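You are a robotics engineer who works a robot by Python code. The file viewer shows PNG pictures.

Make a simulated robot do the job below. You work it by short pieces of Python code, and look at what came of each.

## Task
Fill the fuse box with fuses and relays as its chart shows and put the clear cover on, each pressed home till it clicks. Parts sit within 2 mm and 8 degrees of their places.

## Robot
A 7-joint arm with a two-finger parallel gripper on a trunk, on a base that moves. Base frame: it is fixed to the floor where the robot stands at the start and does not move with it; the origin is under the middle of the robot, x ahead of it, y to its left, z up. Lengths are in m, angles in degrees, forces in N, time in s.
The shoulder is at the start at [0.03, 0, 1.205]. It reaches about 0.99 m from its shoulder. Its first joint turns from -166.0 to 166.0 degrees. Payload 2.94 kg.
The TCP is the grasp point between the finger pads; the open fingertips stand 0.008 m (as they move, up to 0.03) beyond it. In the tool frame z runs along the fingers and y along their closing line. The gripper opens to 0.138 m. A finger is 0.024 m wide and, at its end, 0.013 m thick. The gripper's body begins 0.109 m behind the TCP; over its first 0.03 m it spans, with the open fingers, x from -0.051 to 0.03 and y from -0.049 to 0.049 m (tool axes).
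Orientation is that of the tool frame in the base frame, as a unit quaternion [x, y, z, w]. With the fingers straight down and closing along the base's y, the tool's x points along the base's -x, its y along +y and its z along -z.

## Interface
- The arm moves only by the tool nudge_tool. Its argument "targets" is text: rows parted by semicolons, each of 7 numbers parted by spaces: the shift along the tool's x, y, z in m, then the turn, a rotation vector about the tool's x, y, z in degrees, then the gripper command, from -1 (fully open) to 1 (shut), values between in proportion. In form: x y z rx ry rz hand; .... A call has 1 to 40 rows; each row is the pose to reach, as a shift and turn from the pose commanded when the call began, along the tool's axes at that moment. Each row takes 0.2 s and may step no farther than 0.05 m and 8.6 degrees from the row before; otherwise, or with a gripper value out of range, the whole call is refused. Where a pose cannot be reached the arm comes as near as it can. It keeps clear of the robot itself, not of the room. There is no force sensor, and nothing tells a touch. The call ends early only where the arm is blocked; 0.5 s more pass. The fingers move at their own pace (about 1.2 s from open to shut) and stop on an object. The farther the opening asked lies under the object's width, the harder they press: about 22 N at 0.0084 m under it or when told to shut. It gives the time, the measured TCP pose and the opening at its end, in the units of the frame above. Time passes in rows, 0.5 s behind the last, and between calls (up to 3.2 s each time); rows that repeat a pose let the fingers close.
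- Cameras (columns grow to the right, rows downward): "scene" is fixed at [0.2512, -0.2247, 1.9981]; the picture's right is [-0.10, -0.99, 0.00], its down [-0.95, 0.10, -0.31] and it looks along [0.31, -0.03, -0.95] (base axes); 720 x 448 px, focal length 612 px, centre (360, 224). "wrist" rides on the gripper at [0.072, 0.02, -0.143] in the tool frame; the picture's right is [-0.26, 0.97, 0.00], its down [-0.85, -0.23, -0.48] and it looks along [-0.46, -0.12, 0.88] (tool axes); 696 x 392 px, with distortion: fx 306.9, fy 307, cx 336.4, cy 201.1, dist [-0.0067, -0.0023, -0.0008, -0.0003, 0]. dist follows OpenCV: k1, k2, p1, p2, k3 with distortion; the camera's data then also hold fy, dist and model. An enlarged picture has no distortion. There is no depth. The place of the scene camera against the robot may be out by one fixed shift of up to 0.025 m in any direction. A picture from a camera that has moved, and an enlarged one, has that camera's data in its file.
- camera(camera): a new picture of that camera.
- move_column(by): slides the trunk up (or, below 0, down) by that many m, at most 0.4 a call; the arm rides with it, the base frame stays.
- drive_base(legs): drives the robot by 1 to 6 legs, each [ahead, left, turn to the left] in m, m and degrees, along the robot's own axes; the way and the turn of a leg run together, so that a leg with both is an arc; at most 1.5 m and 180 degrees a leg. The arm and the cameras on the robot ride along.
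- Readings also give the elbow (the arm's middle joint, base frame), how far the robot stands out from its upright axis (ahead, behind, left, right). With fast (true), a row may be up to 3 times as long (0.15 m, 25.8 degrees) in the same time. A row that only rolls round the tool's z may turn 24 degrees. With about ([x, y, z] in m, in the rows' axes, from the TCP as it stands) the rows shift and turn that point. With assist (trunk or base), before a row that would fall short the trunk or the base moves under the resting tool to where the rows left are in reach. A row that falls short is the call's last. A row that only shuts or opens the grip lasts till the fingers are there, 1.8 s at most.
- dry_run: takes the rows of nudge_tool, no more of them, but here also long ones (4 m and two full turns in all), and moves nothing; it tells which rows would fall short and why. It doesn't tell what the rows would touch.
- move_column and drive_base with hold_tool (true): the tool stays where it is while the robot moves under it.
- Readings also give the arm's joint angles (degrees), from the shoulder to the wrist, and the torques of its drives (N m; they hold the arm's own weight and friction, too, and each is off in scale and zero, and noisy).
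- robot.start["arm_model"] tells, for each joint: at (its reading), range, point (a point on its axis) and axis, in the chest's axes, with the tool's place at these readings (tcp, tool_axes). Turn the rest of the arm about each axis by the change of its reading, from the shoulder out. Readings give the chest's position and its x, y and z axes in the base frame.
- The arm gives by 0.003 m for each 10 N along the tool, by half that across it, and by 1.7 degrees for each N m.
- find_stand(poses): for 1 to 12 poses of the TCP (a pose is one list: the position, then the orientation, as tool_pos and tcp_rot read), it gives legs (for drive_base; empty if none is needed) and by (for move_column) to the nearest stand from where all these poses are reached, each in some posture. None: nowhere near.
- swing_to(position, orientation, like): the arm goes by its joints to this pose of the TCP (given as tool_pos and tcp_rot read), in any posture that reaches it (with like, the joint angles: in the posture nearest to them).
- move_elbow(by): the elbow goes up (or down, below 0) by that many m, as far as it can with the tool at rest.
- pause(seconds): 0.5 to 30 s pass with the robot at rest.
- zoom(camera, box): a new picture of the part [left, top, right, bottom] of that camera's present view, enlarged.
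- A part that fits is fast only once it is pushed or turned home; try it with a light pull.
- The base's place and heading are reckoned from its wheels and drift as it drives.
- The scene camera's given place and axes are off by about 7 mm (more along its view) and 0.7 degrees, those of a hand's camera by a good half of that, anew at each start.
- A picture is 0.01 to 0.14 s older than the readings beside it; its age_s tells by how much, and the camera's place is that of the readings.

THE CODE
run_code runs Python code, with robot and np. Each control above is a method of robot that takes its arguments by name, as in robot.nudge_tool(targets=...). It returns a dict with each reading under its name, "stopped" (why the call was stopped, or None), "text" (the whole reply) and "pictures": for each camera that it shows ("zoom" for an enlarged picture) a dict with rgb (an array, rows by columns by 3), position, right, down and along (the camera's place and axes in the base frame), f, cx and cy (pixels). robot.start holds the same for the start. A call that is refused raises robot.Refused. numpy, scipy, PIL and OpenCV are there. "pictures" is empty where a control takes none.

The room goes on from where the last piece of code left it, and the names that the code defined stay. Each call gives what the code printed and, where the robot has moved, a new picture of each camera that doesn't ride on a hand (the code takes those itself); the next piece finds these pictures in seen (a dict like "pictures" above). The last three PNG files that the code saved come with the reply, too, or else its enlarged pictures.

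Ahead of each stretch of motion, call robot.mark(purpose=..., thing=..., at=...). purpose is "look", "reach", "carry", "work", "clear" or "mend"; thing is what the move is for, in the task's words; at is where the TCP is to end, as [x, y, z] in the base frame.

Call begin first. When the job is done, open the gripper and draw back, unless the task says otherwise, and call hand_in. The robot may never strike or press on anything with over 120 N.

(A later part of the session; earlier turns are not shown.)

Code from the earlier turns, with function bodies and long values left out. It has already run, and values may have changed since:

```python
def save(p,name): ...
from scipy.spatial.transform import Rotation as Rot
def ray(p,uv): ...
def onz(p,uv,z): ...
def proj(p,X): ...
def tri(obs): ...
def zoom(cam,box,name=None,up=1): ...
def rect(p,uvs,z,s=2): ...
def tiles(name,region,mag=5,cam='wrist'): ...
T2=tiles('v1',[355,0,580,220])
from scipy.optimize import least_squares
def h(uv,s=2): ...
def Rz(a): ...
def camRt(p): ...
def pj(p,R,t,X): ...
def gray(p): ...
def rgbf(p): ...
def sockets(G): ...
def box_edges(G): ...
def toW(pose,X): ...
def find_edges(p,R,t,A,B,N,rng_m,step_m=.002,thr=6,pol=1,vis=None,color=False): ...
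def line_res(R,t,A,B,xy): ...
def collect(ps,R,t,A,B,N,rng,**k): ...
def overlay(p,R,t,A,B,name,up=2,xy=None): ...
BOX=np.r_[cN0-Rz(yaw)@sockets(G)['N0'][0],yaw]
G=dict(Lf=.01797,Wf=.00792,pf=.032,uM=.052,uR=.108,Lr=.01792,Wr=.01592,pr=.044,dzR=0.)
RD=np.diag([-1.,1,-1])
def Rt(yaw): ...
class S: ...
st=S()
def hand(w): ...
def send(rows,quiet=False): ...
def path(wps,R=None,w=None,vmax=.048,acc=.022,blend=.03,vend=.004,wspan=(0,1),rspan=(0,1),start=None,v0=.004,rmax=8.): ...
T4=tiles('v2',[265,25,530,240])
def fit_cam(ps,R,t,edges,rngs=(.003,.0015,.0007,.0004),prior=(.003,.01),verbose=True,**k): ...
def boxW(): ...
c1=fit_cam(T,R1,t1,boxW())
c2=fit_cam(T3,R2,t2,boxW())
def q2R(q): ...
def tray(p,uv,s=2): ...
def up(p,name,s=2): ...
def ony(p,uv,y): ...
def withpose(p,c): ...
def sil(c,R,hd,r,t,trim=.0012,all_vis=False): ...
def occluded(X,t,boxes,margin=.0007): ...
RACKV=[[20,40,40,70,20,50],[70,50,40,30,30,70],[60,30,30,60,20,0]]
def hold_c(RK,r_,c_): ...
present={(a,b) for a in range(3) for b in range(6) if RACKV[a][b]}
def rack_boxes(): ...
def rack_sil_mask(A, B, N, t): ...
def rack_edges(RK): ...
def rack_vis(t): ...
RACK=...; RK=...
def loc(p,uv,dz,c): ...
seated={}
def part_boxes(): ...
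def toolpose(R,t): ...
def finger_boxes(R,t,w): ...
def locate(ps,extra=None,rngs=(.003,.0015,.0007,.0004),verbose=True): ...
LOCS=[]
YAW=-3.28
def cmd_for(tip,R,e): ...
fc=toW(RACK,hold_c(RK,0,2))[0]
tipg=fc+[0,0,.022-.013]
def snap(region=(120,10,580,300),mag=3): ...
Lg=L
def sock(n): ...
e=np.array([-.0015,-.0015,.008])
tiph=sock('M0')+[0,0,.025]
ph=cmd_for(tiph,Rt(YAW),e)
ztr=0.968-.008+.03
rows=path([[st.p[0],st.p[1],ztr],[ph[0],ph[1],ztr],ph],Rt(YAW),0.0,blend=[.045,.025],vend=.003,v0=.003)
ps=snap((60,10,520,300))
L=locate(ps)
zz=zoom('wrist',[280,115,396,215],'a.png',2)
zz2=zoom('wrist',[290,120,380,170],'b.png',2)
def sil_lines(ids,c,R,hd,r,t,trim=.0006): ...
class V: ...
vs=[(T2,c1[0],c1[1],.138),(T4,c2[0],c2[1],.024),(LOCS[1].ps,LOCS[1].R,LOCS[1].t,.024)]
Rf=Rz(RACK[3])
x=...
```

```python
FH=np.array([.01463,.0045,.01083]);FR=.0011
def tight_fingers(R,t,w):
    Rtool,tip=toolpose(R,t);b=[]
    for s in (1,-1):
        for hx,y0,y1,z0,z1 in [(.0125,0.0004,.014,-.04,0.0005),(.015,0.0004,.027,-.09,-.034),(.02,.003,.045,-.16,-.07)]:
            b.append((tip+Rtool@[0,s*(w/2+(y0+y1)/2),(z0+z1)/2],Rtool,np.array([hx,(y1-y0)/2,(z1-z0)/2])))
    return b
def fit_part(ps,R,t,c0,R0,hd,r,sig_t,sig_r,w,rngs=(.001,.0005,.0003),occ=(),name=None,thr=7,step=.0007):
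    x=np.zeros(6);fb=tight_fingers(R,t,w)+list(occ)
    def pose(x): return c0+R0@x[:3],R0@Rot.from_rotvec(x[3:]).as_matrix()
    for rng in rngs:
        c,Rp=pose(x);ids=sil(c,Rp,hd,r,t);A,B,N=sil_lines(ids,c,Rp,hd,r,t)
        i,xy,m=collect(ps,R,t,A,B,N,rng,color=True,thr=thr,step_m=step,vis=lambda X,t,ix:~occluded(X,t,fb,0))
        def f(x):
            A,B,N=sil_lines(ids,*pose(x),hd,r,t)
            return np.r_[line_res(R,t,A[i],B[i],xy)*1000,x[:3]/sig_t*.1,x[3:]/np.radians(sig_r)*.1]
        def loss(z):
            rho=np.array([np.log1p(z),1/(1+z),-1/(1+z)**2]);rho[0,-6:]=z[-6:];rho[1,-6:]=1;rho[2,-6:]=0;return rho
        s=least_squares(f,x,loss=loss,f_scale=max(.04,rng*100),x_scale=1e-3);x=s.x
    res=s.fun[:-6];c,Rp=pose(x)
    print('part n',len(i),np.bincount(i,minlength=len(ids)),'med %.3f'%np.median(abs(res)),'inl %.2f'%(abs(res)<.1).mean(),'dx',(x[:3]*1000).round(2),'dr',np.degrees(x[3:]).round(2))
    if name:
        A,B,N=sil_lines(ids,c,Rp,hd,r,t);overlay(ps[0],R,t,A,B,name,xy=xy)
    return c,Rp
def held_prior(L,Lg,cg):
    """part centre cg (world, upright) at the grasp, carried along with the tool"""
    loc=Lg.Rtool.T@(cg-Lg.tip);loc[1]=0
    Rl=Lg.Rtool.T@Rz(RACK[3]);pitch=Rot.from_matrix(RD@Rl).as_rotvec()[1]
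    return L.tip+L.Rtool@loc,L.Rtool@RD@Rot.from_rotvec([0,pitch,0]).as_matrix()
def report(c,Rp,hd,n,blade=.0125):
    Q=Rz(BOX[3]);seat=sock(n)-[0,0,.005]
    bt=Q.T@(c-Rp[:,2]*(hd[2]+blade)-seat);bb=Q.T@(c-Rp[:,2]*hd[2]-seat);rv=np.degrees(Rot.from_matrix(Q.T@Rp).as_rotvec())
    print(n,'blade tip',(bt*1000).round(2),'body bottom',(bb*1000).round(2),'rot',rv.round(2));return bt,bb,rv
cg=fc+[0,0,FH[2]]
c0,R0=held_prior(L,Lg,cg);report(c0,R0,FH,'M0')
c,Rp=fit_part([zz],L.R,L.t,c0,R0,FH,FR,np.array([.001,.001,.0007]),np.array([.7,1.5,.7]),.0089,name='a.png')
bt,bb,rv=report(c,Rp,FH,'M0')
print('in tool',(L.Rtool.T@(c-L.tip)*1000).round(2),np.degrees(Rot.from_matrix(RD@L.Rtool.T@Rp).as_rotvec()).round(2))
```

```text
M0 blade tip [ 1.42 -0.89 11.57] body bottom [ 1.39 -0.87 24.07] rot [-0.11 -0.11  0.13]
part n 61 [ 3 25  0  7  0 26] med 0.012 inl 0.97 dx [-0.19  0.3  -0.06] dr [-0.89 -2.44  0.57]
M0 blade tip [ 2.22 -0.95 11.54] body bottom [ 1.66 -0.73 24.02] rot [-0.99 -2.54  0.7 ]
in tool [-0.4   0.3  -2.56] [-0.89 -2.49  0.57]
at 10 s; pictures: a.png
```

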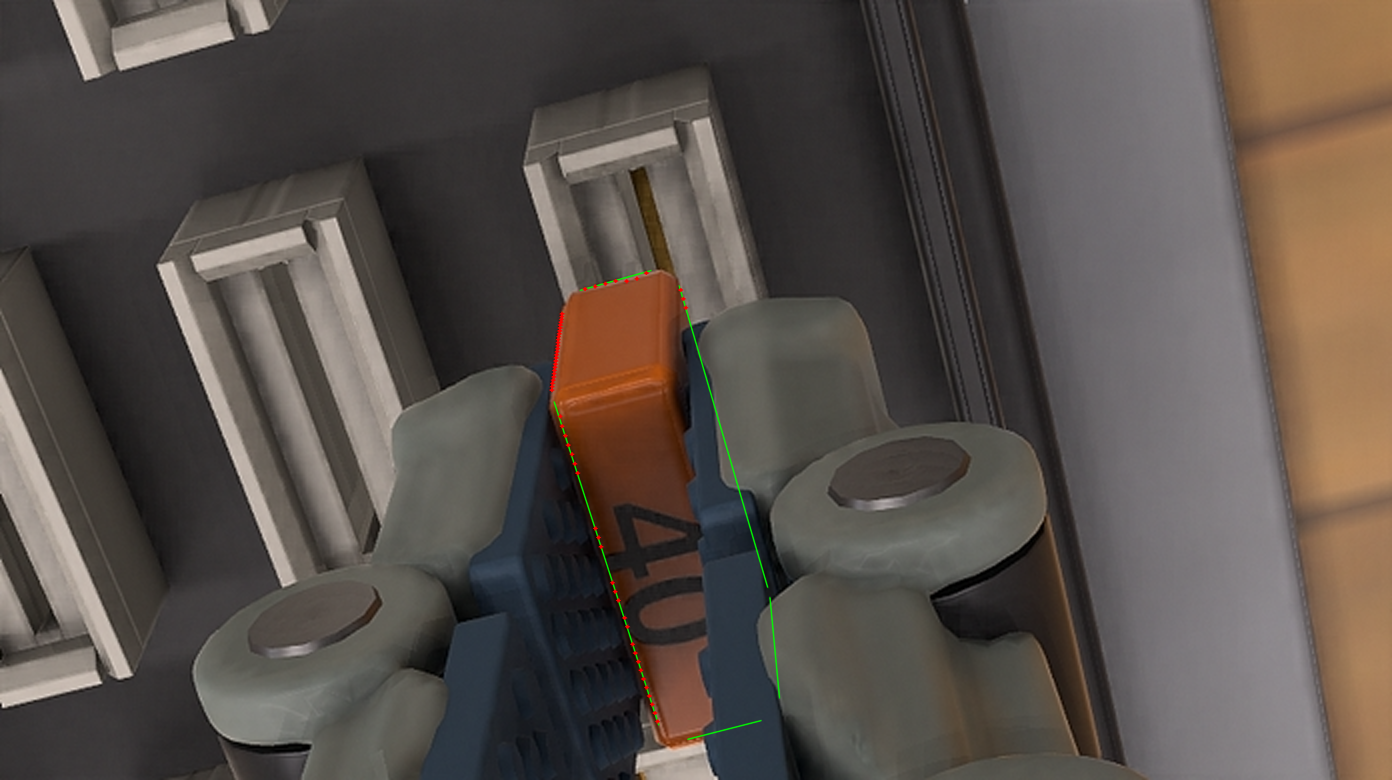

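```python
def tight_fingers(R,t,w):
    Rtool,tip=toolpose(R,t);b=[]
    for s in (1,-1):
        for hx,y0,y1,z0,z1 in [(.0125,0.0006,.014,-.04,0.0005),(.0135,0.0012,.027,-.075,-.034),(.016,.006,.045,-.16,-.07)]:
            b.append((tip+Rtool@[0,s*(w/2+(y0+y1)/2),(z0+z1)/2],Rtool,np.array([hx,(y1-y0)/2,(z1-z0)/2])))
    return b
c,Rp=fit_part([zz],L.R,L.t,c0,R0,FH,FR,np.array([.001,.001,.0007]),np.array([.4,1.,.4]),.0089,name='a.png',step=.0004)
bt,bb,rv=report(c,Rp,FH,'M0')
print('in tool',(L.Rtool.T@(c-L.tip)*1000).round(2),np.degrees(Rot.from_matrix(RD@L.Rtool.T@Rp).as_rotvec()).round(2))
zh=zoom('wrist',[270,138,410,217])
c,Rp=fit_part([zh,zz2],L.R,L.t,c0,R0,FH,FR,np.array([.001,.001,.0007]),np.array([.4,1.,.4]),.0089,name='b.png',step=.0004)
bt,bb,rv=report(c,Rp,FH,'M0')
print('in tool',(L.Rtool.T@(c-L.tip)*1000).round(2),np.degrees(Rot.from_matrix(RD@L.Rtool.T@Rp).as_rotvec()).round(2))
```

```text
part n 108 [ 5 43  1 14  0 45] med 0.015 inl 0.91 dx [-0.13  0.29 -0.11] dr [-0.68 -1.98  0.68]
M0 blade tip [ 2.1  -0.87 11.48] body bottom [ 1.64 -0.7  23.97] rot [-0.79 -2.09  0.81]
in tool [-0.47  0.29 -2.51] [-0.68 -2.03  0.68]
part n 178 [10 49  1 28  0 90] med 0.012 inl 0.92 dx [-0.19  0.33 -0.  ] dr [-0.84 -2.36  0.64]
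M0 blade tip [ 2.19 -0.9  11.59] body bottom [ 1.65 -0.7  24.08] rot [-0.95 -2.46  0.78]
in tool [-0.41  0.33 -2.62] [-0.84 -2.41  0.64]
at 10 s; pictures: a.png, b.png
```

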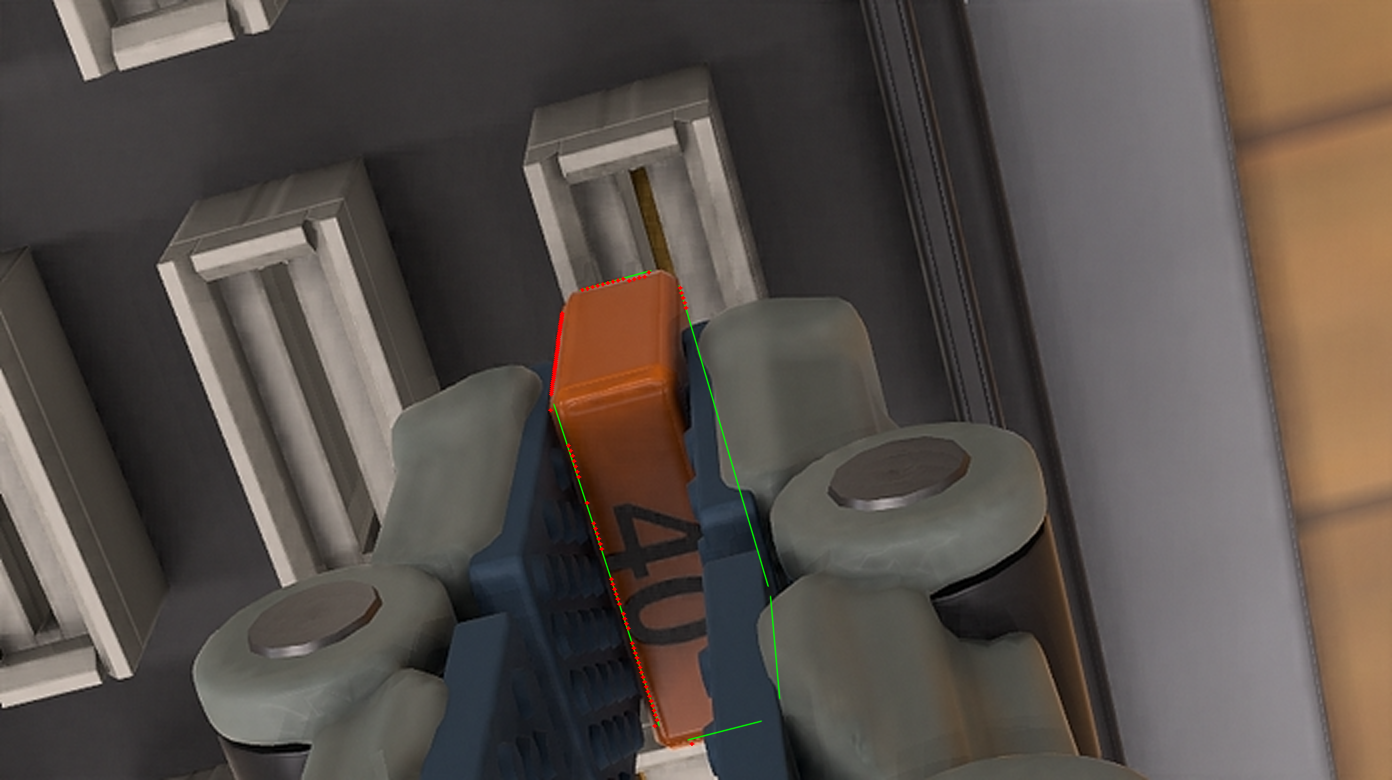

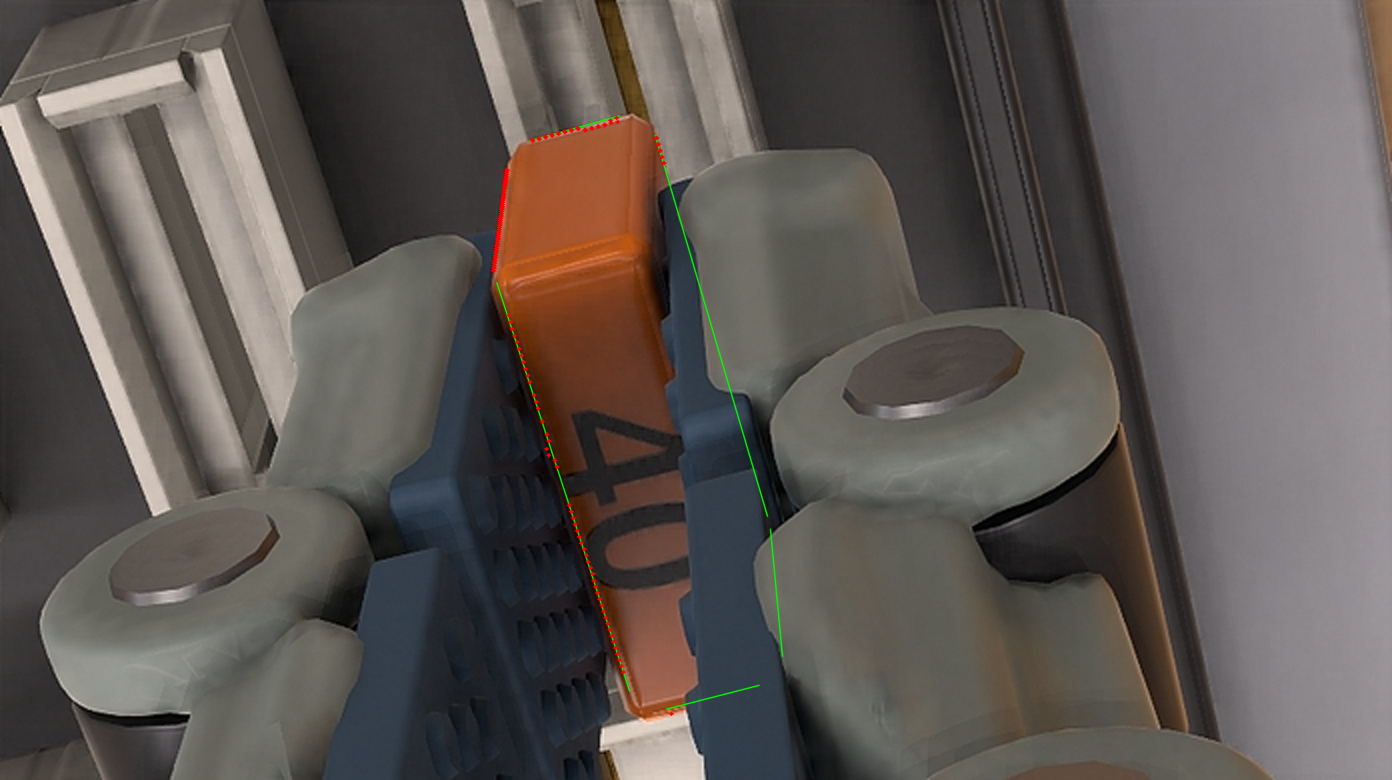

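```python
def fit_part(ps,R,t,c0,R0,hd,r,sig_t,sig_r,w,rngs=(.001,.0005,.0004),occ=(),name=None,thr=7,step=.0004,verbose=True):
    x=np.zeros(6);fb=(tight_fingers(R,t,w) if w is not None else [])+list(occ)
    def pose(x): return c0+R0@x[:3],R0@Rot.from_rotvec(x[3:]).as_matrix()
    for rng in rngs:
        c,Rp=pose(x);ids=sil(c,Rp,hd,r,t);A,B,N=sil_lines(ids,c,Rp,hd,r,t)
        i,xy,m=collect(ps,R,t,A,B,N,rng,color=True,thr=thr,step_m=step,vis=lambda X,t,ix:~occluded(X,t,fb,0))
        cnt=np.bincount(i,minlength=len(ids));wt=np.sqrt(np.minimum(1,4/np.maximum(cnt,1)))[i];fs=max(.12,rng*250)
        def raw(x):
            A,B,N=sil_lines(ids,*pose(x),hd,r,t);return line_res(R,t,A[i],B[i],xy)*1000
        def f(x):
            e=raw(x);e=np.sign(e)*fs*np.sqrt(np.log1p((e/fs)**2))
            return np.r_[e*wt/.15,x[:3]/sig_t,x[3:]/np.radians(sig_r)]
        x=least_squares(f,x,x_scale=1e-3).x
    res=raw(x);c,Rp=pose(x)
    if verbose: print('part n',cnt,'edge med',[round(float(np.median(res[i==k])),2) for k in range(len(ids)) if cnt[k]],'inl %.2f'%(abs(res)<.15).mean(),'dx',(x[:3]*1000).round(2),'dr',np.degrees(x[3:]).round(2))
    if name:
        A,B,N=sil_lines(ids,c,Rp,hd,r,t);overlay(ps[0],R,t,A,B,name,xy=xy)
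    return c,Rp
SIGT=np.array([.001,.0007,.0004]);SIGR=np.array([.3,.7,.3])
c,Rp=fit_part([zh,zz2],L.R,L.t,c0,R0,FH,FR,SIGT,SIGR,.0089,name='b.png')
bt,bb,rv=report(c,Rp,FH,'M0')
Q=Rz(BOX[3])
d=Q@np.array([-bb[0],-bt[1],.002-bt[2]])
p1=st.p+d*[1,1,.35];p2=st.p+d
robot.mark(purpose='carry',thing='40 fuse',at=(p2-[0,0,.015]).tolist())
send([(p1,st.R,0),(st.p+d*[1,1,.75],st.R,0),(p2,st.R,0)])
def held(n,hd,r,cg,Lg,w,name='a.png'):
    ps=snap((100,20,540,300));L=locate(ps,extra=lambda R,t:[(toolpose(R,t)[1]+toolpose(R,t)[0]@[0,0,-.002],toolpose(R,t)[0],hd+.002)])
    zh=zoom('wrist',[265,132,415,220])
    c0,R0=held_prior(L,Lg,cg)
    c,Rp=fit_part([zh],L.R,L.t,c0,R0,hd,r,SIGT,SIGR,w,name=name)
    return (L,)+report(c,Rp,hd,n)
L,bt,bb,rv=held('M0',FH,FR,cg,Lg,.0089)
```

```text
part n [10 58  2 26  0 90] edge med [-0.02, -0.36, 0.02, 0.0, 0.04] inl 0.73 dx [0.09 0.12 0.08] dr [ 0.03 -0.03  0.08]
M0 blade tip [ 1.52 -0.76 11.65] body bottom [ 1.49 -0.74 24.15] rot [-0.08 -0.14  0.22]
t 10.7 cmd [ 0.6189 -0.2108  0.9424] meas [0.6197, -0.2126, 0.9428] [0.028, 1.0, 0.0, 0.001] w 0.0089 tq [0.02, -15.23, 0.78, -4.75, 0.08, -0.14, 0.03] stopped None
loc n 615 80 med 0.016 inl 0.99 drot [-0.01  0.    0.04] dt [ 0.7 -0.1  1.5] | tip [ 0.6179 -0.2121  0.9223] e [-1.02 -1.29  9.88] er [-0.08 -0.01  0.14]
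part n [ 5 61  2 14  0 45] edge med [-0.04, 0.03, 0.16, -0.04, 0.02] inl 0.89 dx [0.03 0.1  0.22] dr [ 0.13  0.09 -0.06]
M0 blade tip [-0.4   1.12  1.75] body bottom [-0.39  1.11 14.25] rot [0.06 0.02 0.08]
at 11 s; pictures: scene, b.png, a.png
```

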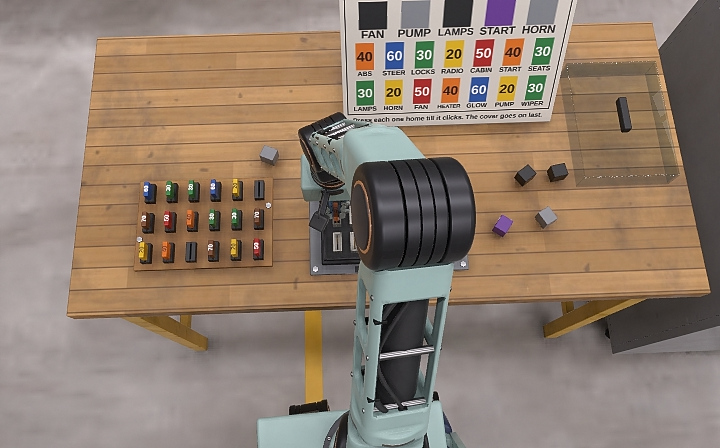

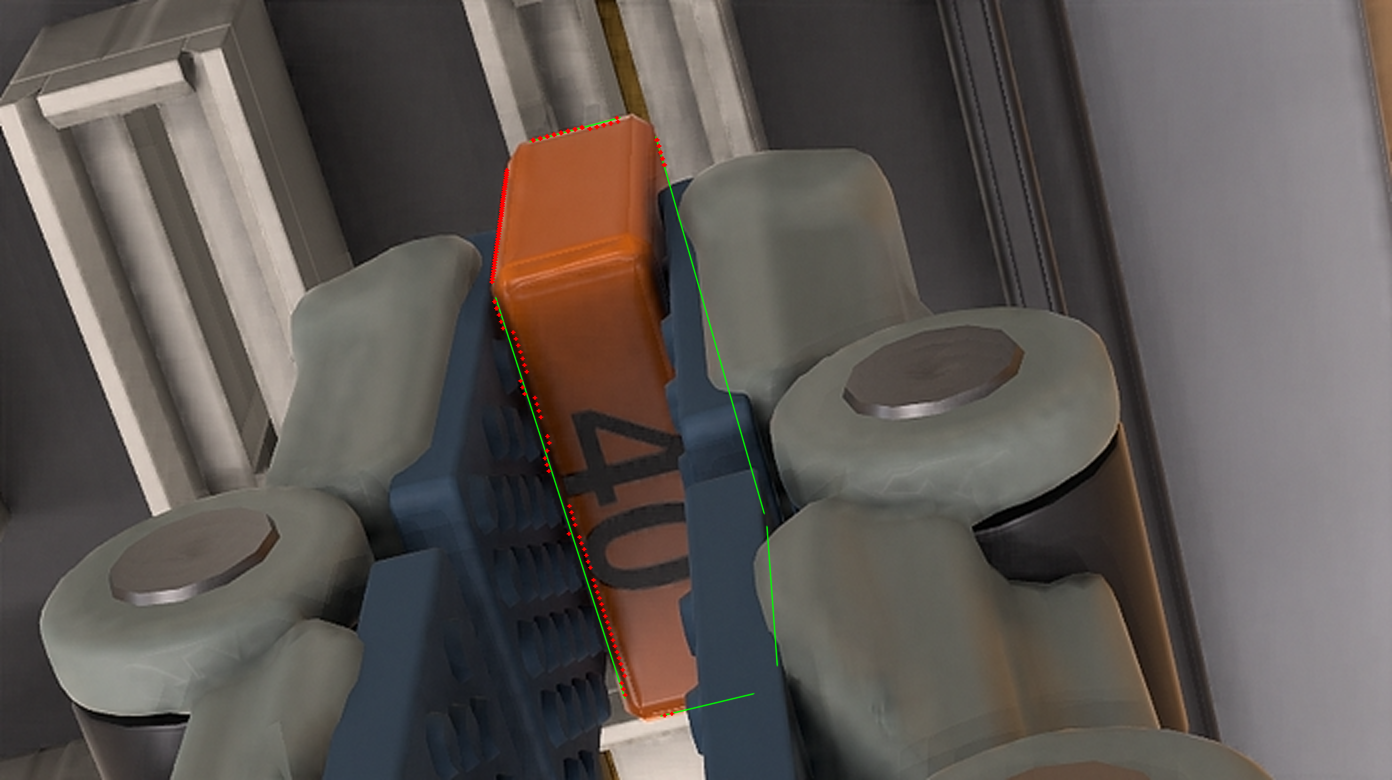

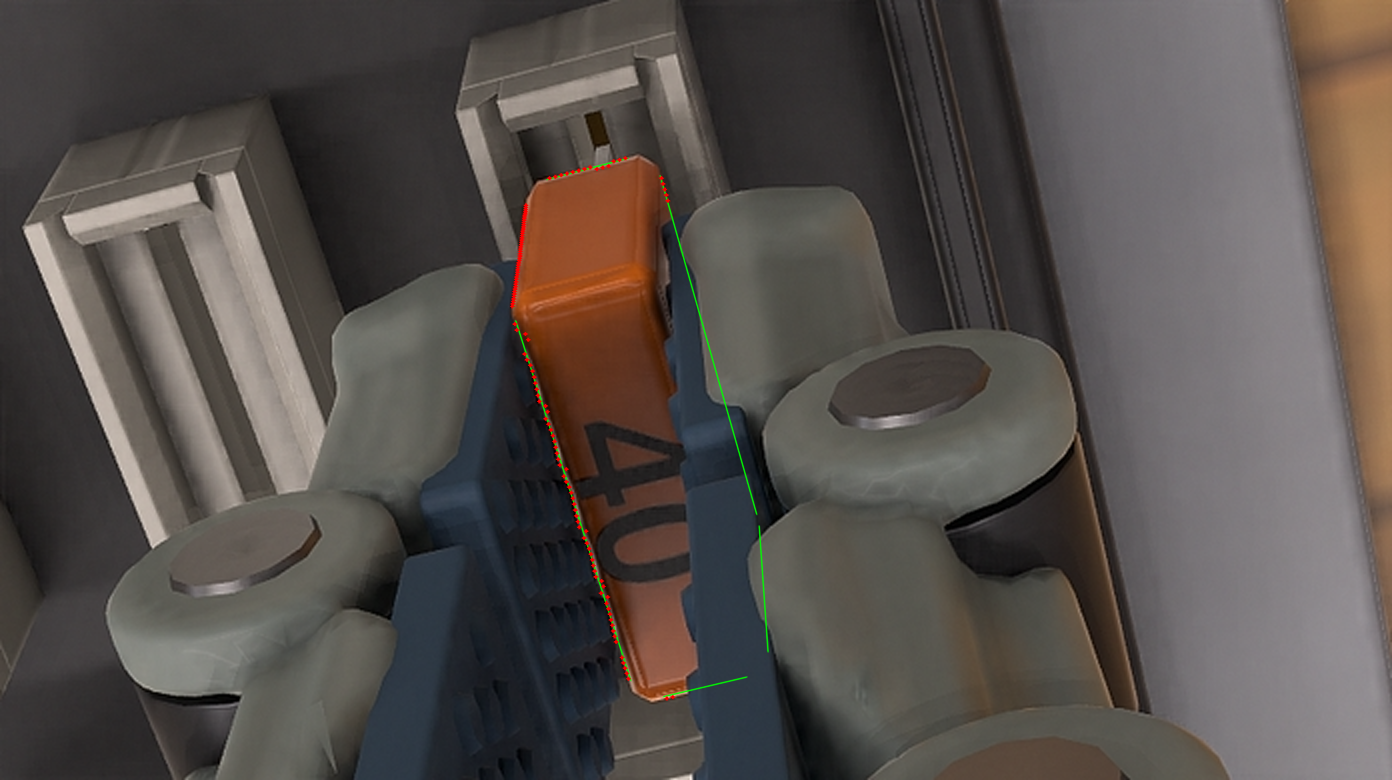

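```python
d=Q@np.array([-bb[0],-bt[1],-.0007])
send([(st.p+d,st.R,0)])
L,bt,bb,rv=held('M0',FH,FR,cg,Lg,.0089)
zz=zoom('wrist',[300,130,360,164],'b.png',2)
```

```text
t 11.3 cmd [ 0.6192 -0.212   0.9417] meas [0.6191, -0.2137, 0.9412] [0.028, 1.0, 0.0, 0.001] w 0.0089 tq [-0.2, -15.35, 1.13, -4.67, 0.18, -0.04, 0.01] stopped None
loc n 615 65 med 0.015 inl 1.00 drot [ 0.07  0.02 -0.02] dt [ 1.6 -1.4  0.9] | tip [ 0.6179 -0.2137  0.9212] e [-1.28 -1.74  9.48] er [-0.04 -0.03  0.11]
part n [ 5 61  2 14  0 44] edge med [-0.04, 0.02, 0.18, -0.03, 0.02] inl 0.85 dx [0.02 0.11 0.22] dr [ 0.13  0.07 -0.05]
M0 blade tip [-0.25 -0.45  0.64] body bottom [-0.25 -0.47 13.14] rot [ 0.09 -0.02  0.06]
at 11 s; pictures: scene, a.png, b.png
```

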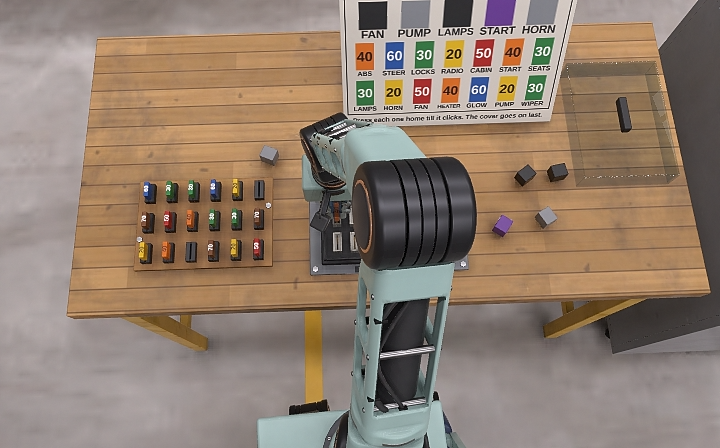

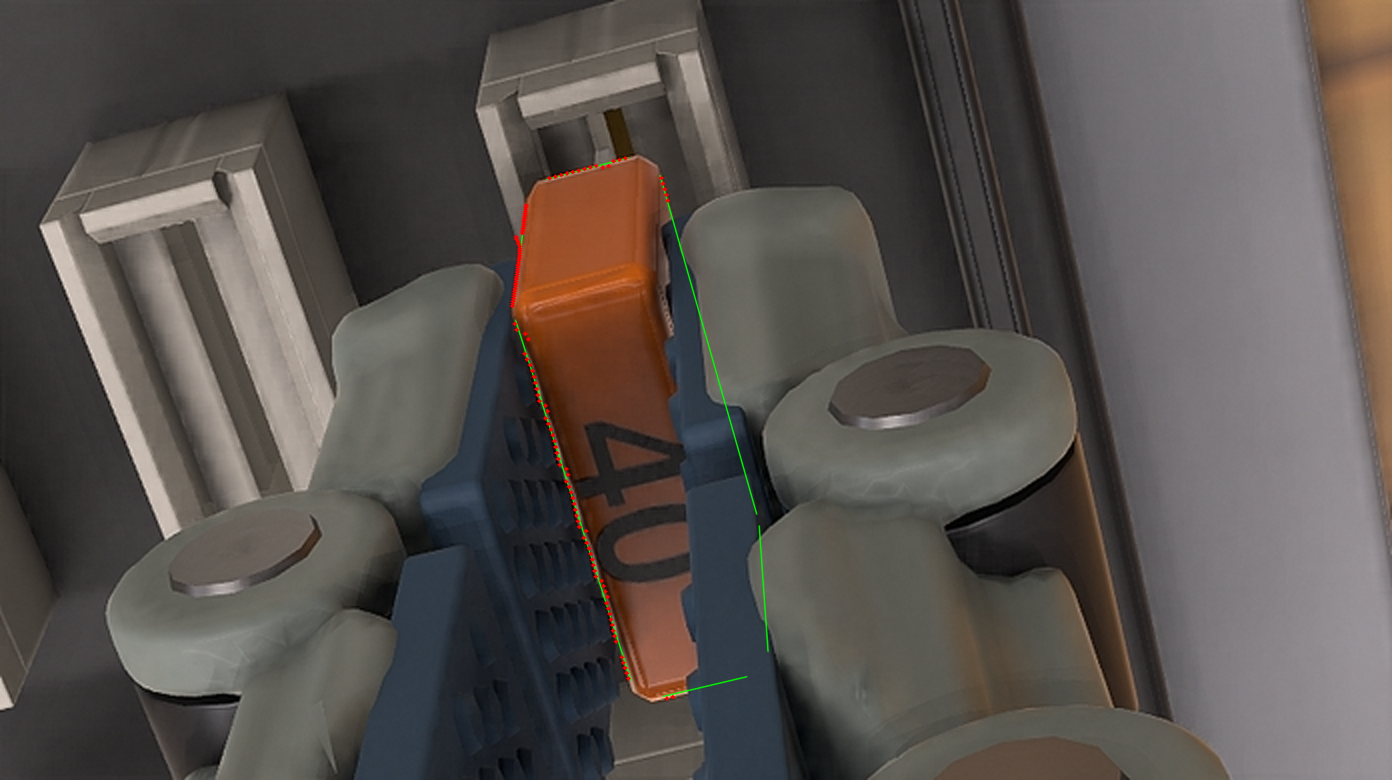

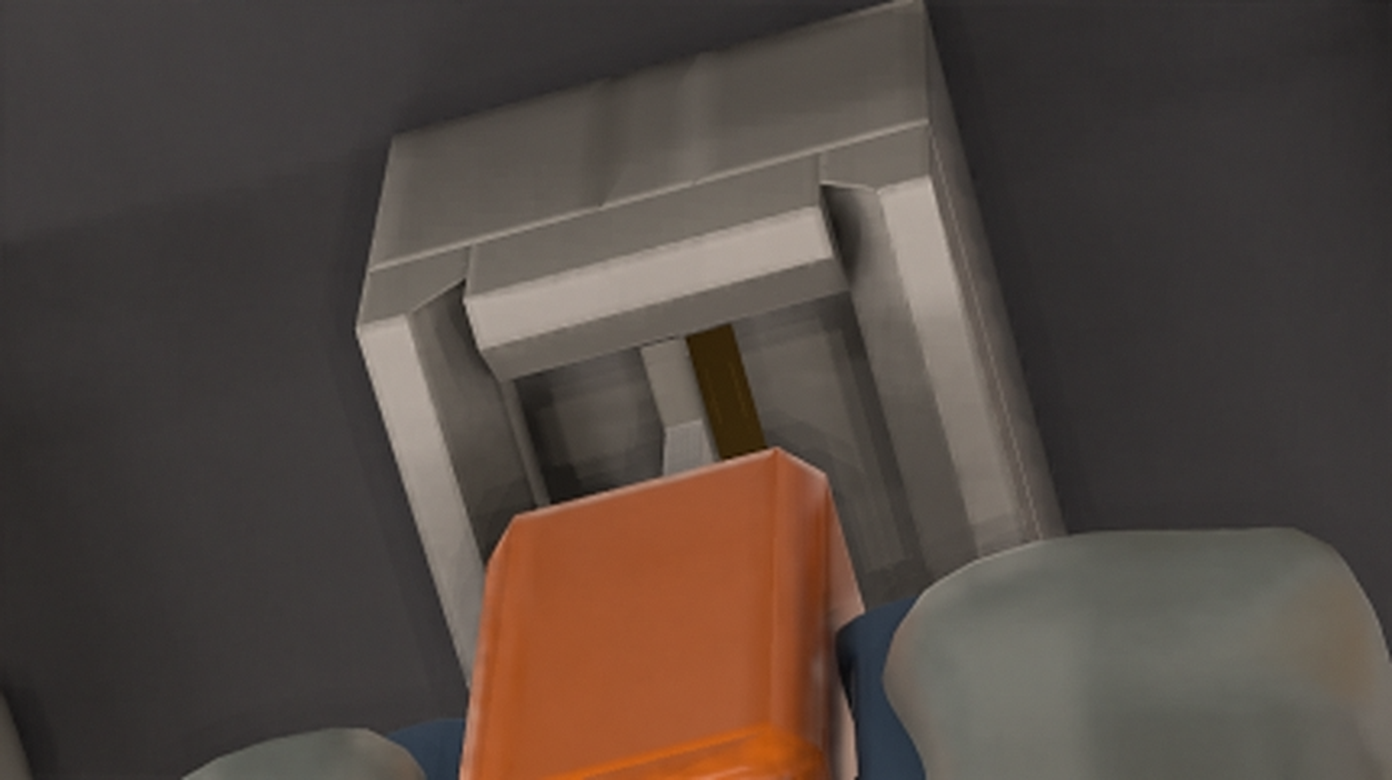

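```python
p0=st.p.copy();Lh=L
d=Q@np.array([0.0002,.0002,0]);D=bb[2]+.003
robot.mark(purpose='work',thing='40 fuse',at=(p0-[0,0,D+.002]).tolist())
send([(p0+d-[0,0,z],st.R,0) for z in (.002,.006,.011,D)])
L,bt,bb,rv=held('M0',FH,FR,cg,Lg,.0089)
```

```text
t 12.5 cmd [ 0.6194 -0.2118  0.9256] meas [0.6201, -0.213, 0.9278] [0.028, 1.0, 0.0, 0.002] w 0.0089 tq [-0.86, -11.42, 0.04, -3.47, -0.04, -0.42, 0.08] stopped None
loc n 551 0 med 0.013 inl 1.00 drot [ 0.04  0.01 -0.07] dt [ 1.8 -0.8  0.9] | tip [ 0.6185 -0.2132  0.9085] e [-0.87 -1.45 12.96] er [-0.14 -0.06  0.13]
part n [ 5 64  2 14  0 45] edge med [-0.04, -0.08, 0.16, -0.04, 0.07] inl 0.72 dx [0.03 0.16 0.21] dr [0.07 0.01 0.03]
M0 blade tip [  0.41   0.06 -12.03] body bottom [0.38 0.07 0.47] rot [-0.07 -0.11  0.16]
at 12 s; pictures: scene, a.png
```

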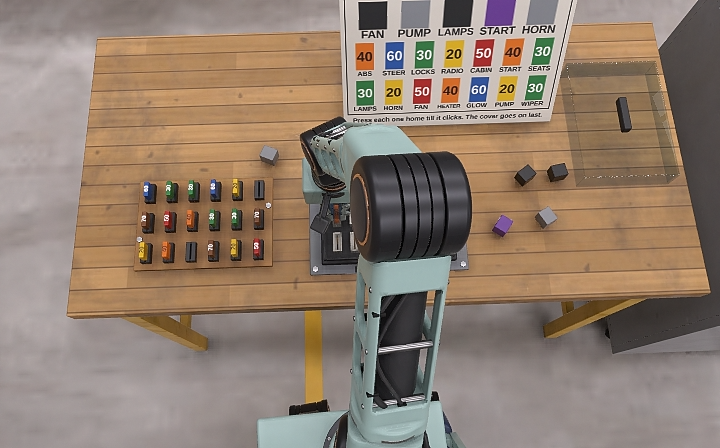

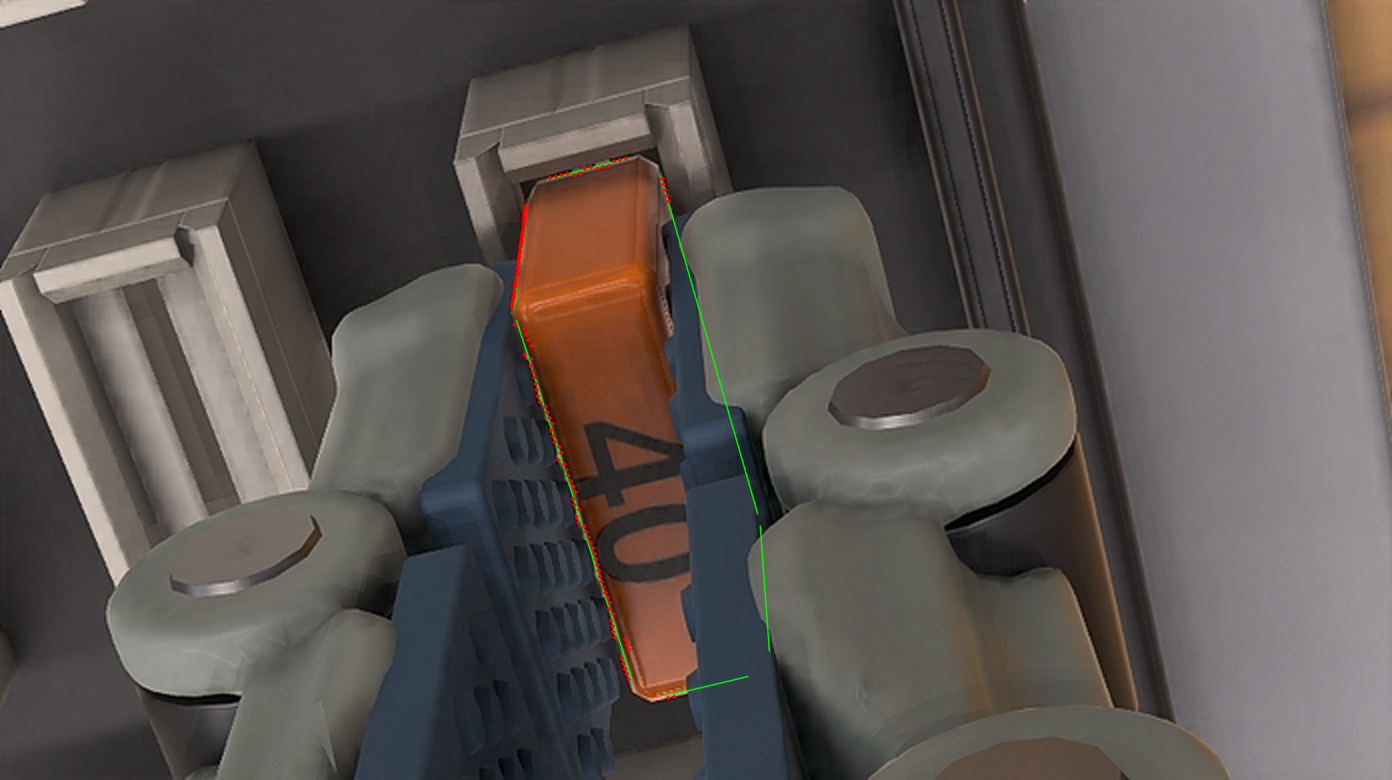

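```python
send([(st.p-[0,0,.002],st.R,0),(st.p-[0,0,.0035],st.R,0)])
L,bt,bb,rv=held('M0',FH,FR,cg,Lg,.0089)
```

```text
t 13.2 cmd [ 0.6194 -0.2118  0.9221] meas [0.62, -0.213, 0.9277] [0.028, 1.0, 0.0, 0.002] w 0.0089 tq [-0.96, -7.48, -0.47, -2.39, -0.09, -0.69, 0.1] stopped None
loc n 549 0 med 0.013 inl 1.00 drot [ 0.01  0.04 -0.08] dt [ 2.1 -0.7  0.5] | tip [ 0.6185 -0.2132  0.9082] e [-0.89 -1.45 16.18] er [-0.16 -0.17  0.13]
part n [ 5 64  2 13  0 45] edge med [-0.04, -0.09, 0.14, -0.03, 0.07] inl 0.68 dx [0.04 0.16 0.22] dr [0.08 0.02 0.03]
M0 blade tip [  0.43   0.06 -12.3 ] body bottom [0.39 0.07 0.2 ] rot [-0.07 -0.21  0.16]
at 13 s; pictures: scene, a.png
```

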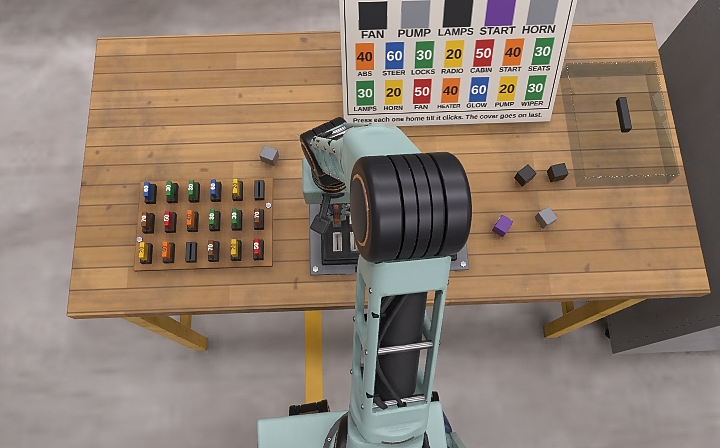

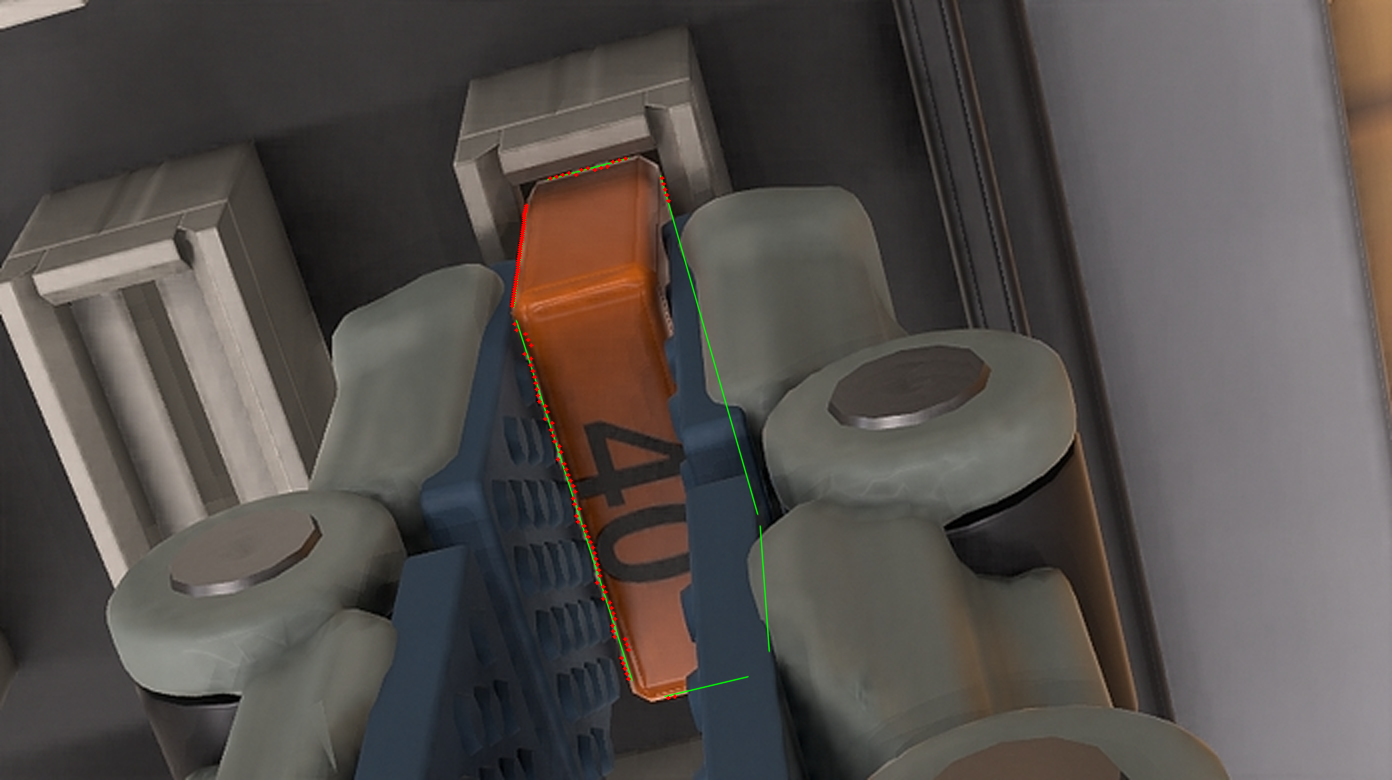

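```python
send([(st.p+[0,0,.0045],st.R,0),(st.p+[0,0,.0084],st.R,0)])
L,bt,bb,rv=held('M0',FH,FR,cg,Lg,.0089)
```

```text
t 13.8 cmd [ 0.6194 -0.2118  0.9305] meas [0.6201, -0.213, 0.9278] [0.028, 1.0, -0.001, 0.0] w 0.0089 tq [0.16, -17.83, 1.37, -5.38, 0.21, 0.36, 0.0] stopped None
loc n 549 0 med 0.013 inl 1.00 drot [ 0.07 -0.09 -0.12] dt [ 2.2 -1.4  1.2] | tip [ 0.6186 -0.2133  0.9084] e [-0.86 -1.46  7.89] er [-0.11 -0.03  0.12]
part n [ 5 64  2 14  0 45] edge med [-0.05, -0.11, 0.08, -0.02, 0.08] inl 0.75 dx [0.12 0.14 0.22] dr [ 0.1  -0.02  0.02]
M0 blade tip [  0.49   0.06 -12.18] body bottom [0.47 0.06 0.32] rot [-0.01 -0.11  0.14]
at 14 s; pictures: scene, a.png
```

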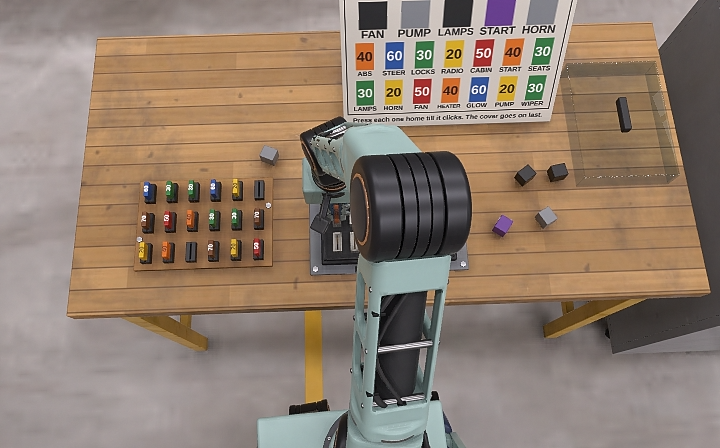

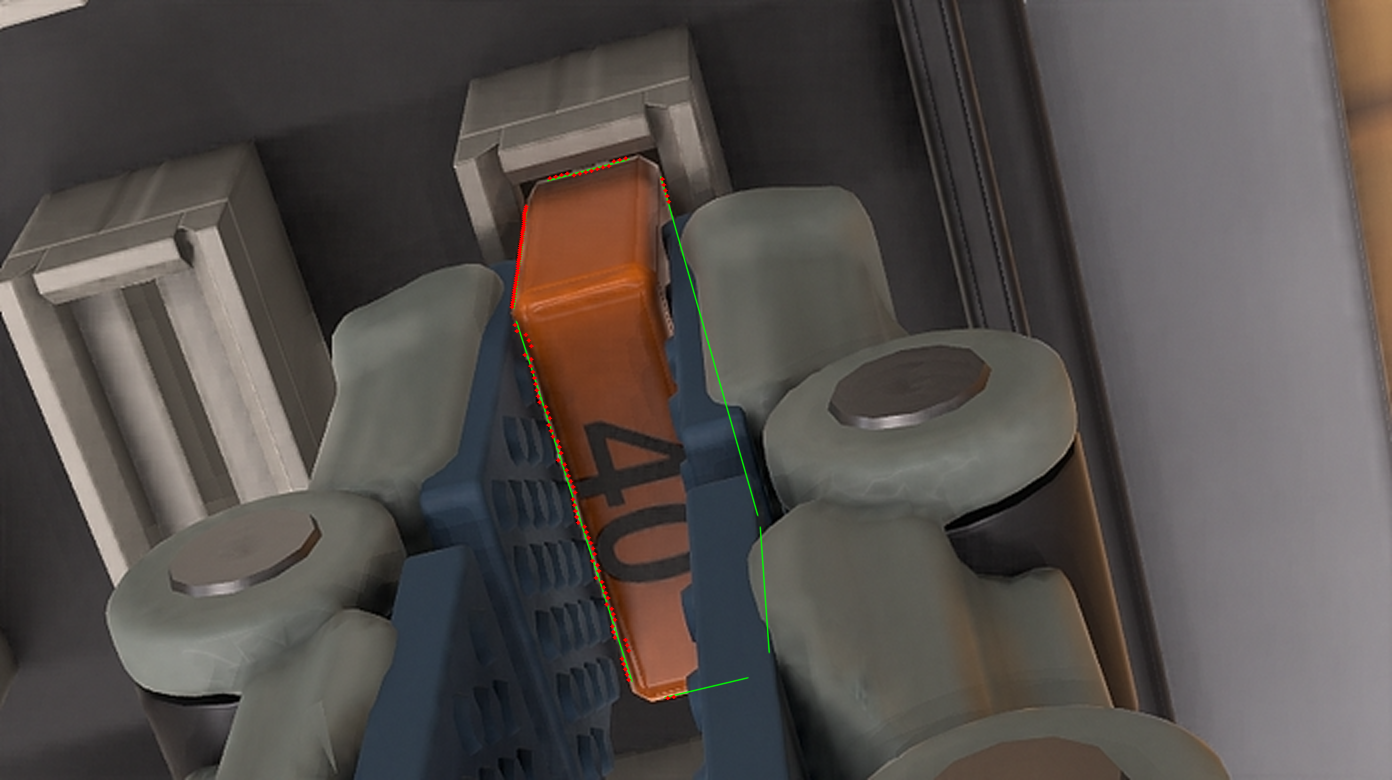

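```python
present.discard((0,2));seated['M0']=FH
EG=[(np.array([.578,.064]),np.array([-.00177,-.00163,.0078]))]   # arrival offsets at grasps
EH=[(np.array([.619,-.213]),np.array([-.0010,-.0018,.0099]))]     # arrival offsets at sockets
def epred(E,xy):
    P=np.array([a for a,b in E]);Ev=np.array([b for a,b in E]);w=1/(np.sum((P-xy[:2])**2,1)+.03**2)**1.5
    return (Ev*w[:,None]).sum(0)/w.sum()
def zc(tipz): return tipz-.009+.03
def true_at(p): return (np.array(p)+[0,0,0]).round(4).tolist()
def slow_end(rows,extra=.003):
    p,R,w=rows[-1]
    if rows[-2][0][2]-p[2]>extra*1.8: rows=rows[:-1]+[(p+[0,0,extra],R,w),rows[-1]]
    return rows
def reach_fuse(rc,back=.0016,wrel=.018):
    global fc,tipg,Lg
    fc=toW(RACK,hold_c(RK,*rc))[0];tipg=fc+[0,0,.0085]
    pg=cmd_for(tipg,Rt(YAW),epred(EG,tipg));name='%d fuse'%RACKV[rc[0]][rc[1]]
    p0=st.p-[0,0,back]
    robot.mark(purpose='clear',thing=st.thing,at=true_at(p0))
    send([(p0,st.R,st.w),(p0,st.R,wrel)],quiet=True)
    z=zc(.962)
    rows=path([[p0[0],p0[1],z],[pg[0],pg[1],z],pg],Rt(YAW),0.023,blend=[.032,.032],vend=.003,v0=.004,wspan=(.2,.6))
    st.thing=name;robot.mark(purpose='reach',thing=name,at=true_at(pg))
    send(rows)
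    Lg=locate(snap((100,20,560,300)));EG.append((tipg[:2],Lg.e))
    err=Rz(RACK[3]).T@(Lg.tip-tipg);print('grasp err',(err*1000).round(2));return err
st.thing='40 fuse'
err=reach_fuse((2,3))
zz=zoom('wrist',[250,120,430,240],'a.png',2)
```

```text
t 17.7 cmd [0.6977 0.0174 0.9193] meas [0.6997, 0.0169, 0.9194] [0.028, 1.0, -0.001, 0.001] w 0.0219 tq [-0.43, -20.69, 1.84, -5.85, 0.19, -0.01, 0.09] stopped None
loc n 0 726 med 0.030 inl 0.97 drot [ 0.05  0.04 -0.03] dt [ 0.9 -0.6  0.6] | tip [0.6967 0.0167 0.8991] e [-0.96 -0.73  9.81] er [-0.16 -0.09  0.07]
grasp err [0.75 0.95 2.01]
at 18 s; pictures: scene, a.png
```

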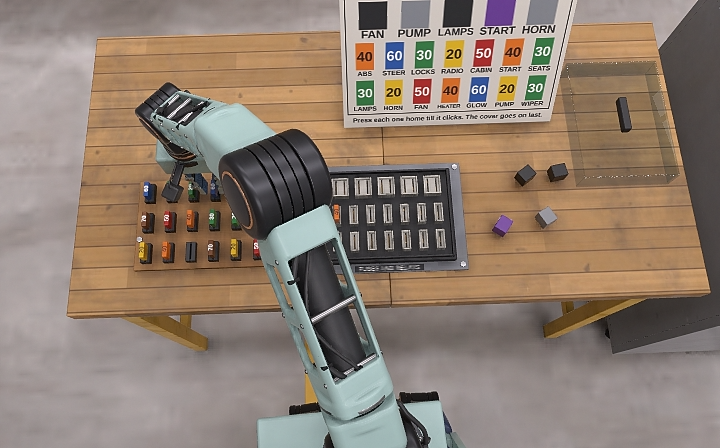

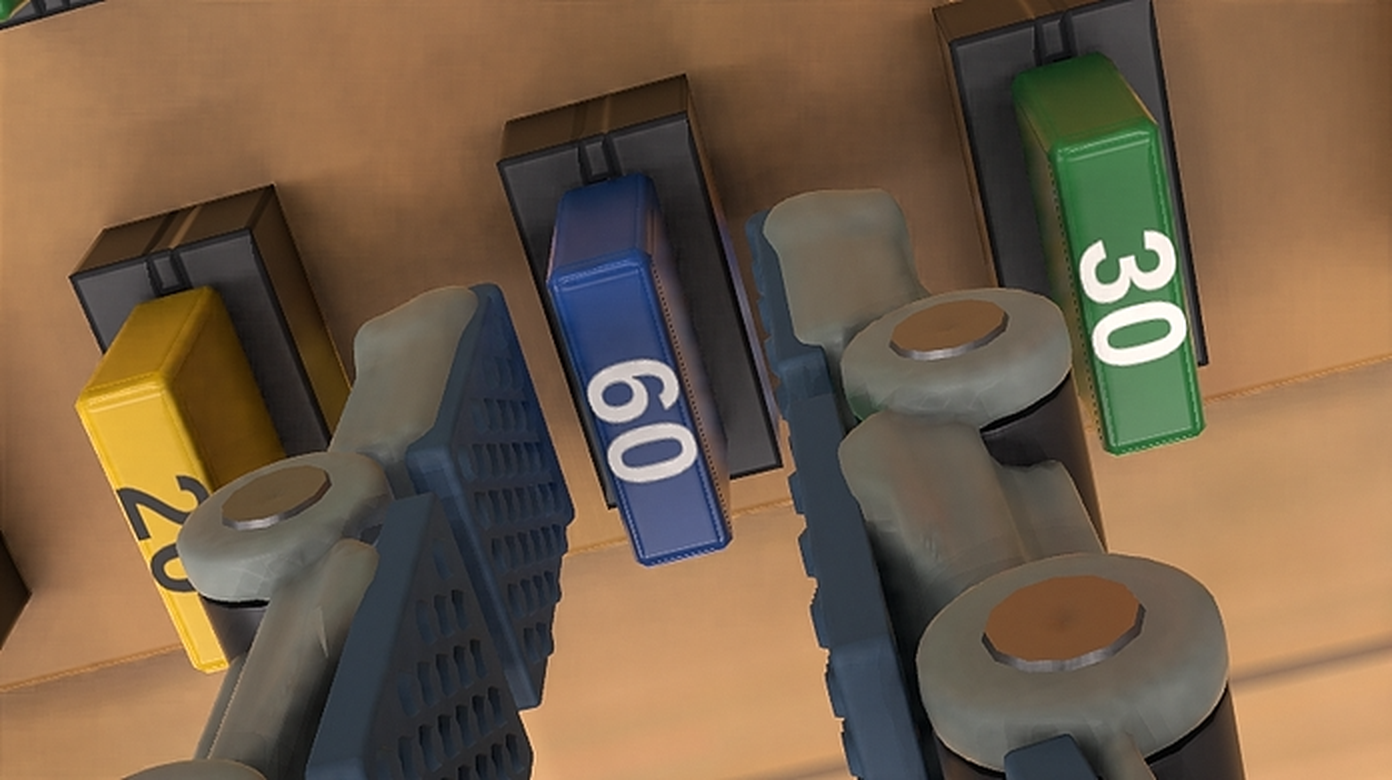

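```python
def heldbox(hd): 
    def f(R,t):
        Rtool,tip=toolpose(R,t);return [(tip+Rtool@[0,0,-.002],Rtool,hd+.002)]
    return f
def grip_fuse(rc,err):
    global Lg,cg
    rows=[];p=st.p.copy()
    if abs(err[1])>.0006 or abs(err[0])>.001 or abs(err[2])>.0015:
        p=p-Rz(RACK[3])@(err*.75);rows.append((p,st.R,.017))
    rows.append((p,st.R,0.))
    send(rows)
    assert .0080<st.r['gripper_width']<.0097,'grip width'
    Lg=locate(snap((100,20,560,300)));cg=fc+[0,0,FH[2]]
    present.discard(rc)
    return Lg
def carry_fuse(n):
    loc=Lg.Rtool.T@(cg-Lg.tip);loc[1]=.00012
    cen=sock(n)+[0,0,-.005+.0035+.0125+FH[2]];tiph=cen-Rt(YAW)@loc
    ph=cmd_for(tiph,Rt(YAW),epred(EH,tiph));z=zc(.970)
    rows=slow_end(path([[st.p[0],st.p[1],z],[ph[0],ph[1],z],ph],Rt(YAW),0.0,blend=[.042,.026],vend=.002,v0=.003))
    robot.mark(purpose='carry',thing=st.thing,at=true_at(ph))
    send(rows)
    out=held(n,FH,FR,cg,Lg,.0089);EH.append((tiph[:2],out[0].e));return out
grip_fuse((2,3),err)
L,bt,bb,rv=carry_fuse('M1')
```

```text
t 18.4 cmd [0.6971 0.0167 0.9178] meas [0.697, 0.0157, 0.9173] [0.028, 1.0, -0.001, 0.001] w 0.0092 tq [-0.43, -20.06, 1.65, -6.46, 0.14, -0.02, 0.04] stopped None
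loc n 0 742 med 0.032 inl 0.96 drot [ 0.13 -0.09 -0.09] dt [ 2.5 -0.5  0.6] | tip [0.6955 0.0157 0.8973] e [-1.59 -0.99  9.55] er [-0.16 -0.05  0.06]
t 21.3 cmd [ 0.6176 -0.2434  0.9449] meas [0.6198, -0.2461, 0.9448] [0.028, 1.0, -0.001, 0.001] w 0.0092 tq [-0.39, -15.01, 0.96, -4.47, 0.13, -0.09, 0.0] stopped None
loc n 699 0 med 0.014 inl 0.99 drot [-0.02 -0.05 -0.03] dt [ 3.3 -1.   1.7] | tip [ 0.6173 -0.2455  0.9244] e [-0.27 -2.12  9.55] er [-0.14 -0.06  0.05]
part n [ 5 45  2 13  0 45] edge med [0.02, -0.37, 0.13, -0.06, 0.02] inl 0.65 dx [0.22 0.12 0.15] dr [-0.1   0.23  0.14]
M1 blade tip [ 0.87 -0.37  3.3 ] body bottom [ 0.91 -0.32 15.8 ] rot [-0.24  0.22  0.19]
at 21 s; pictures: scene, a.png
```

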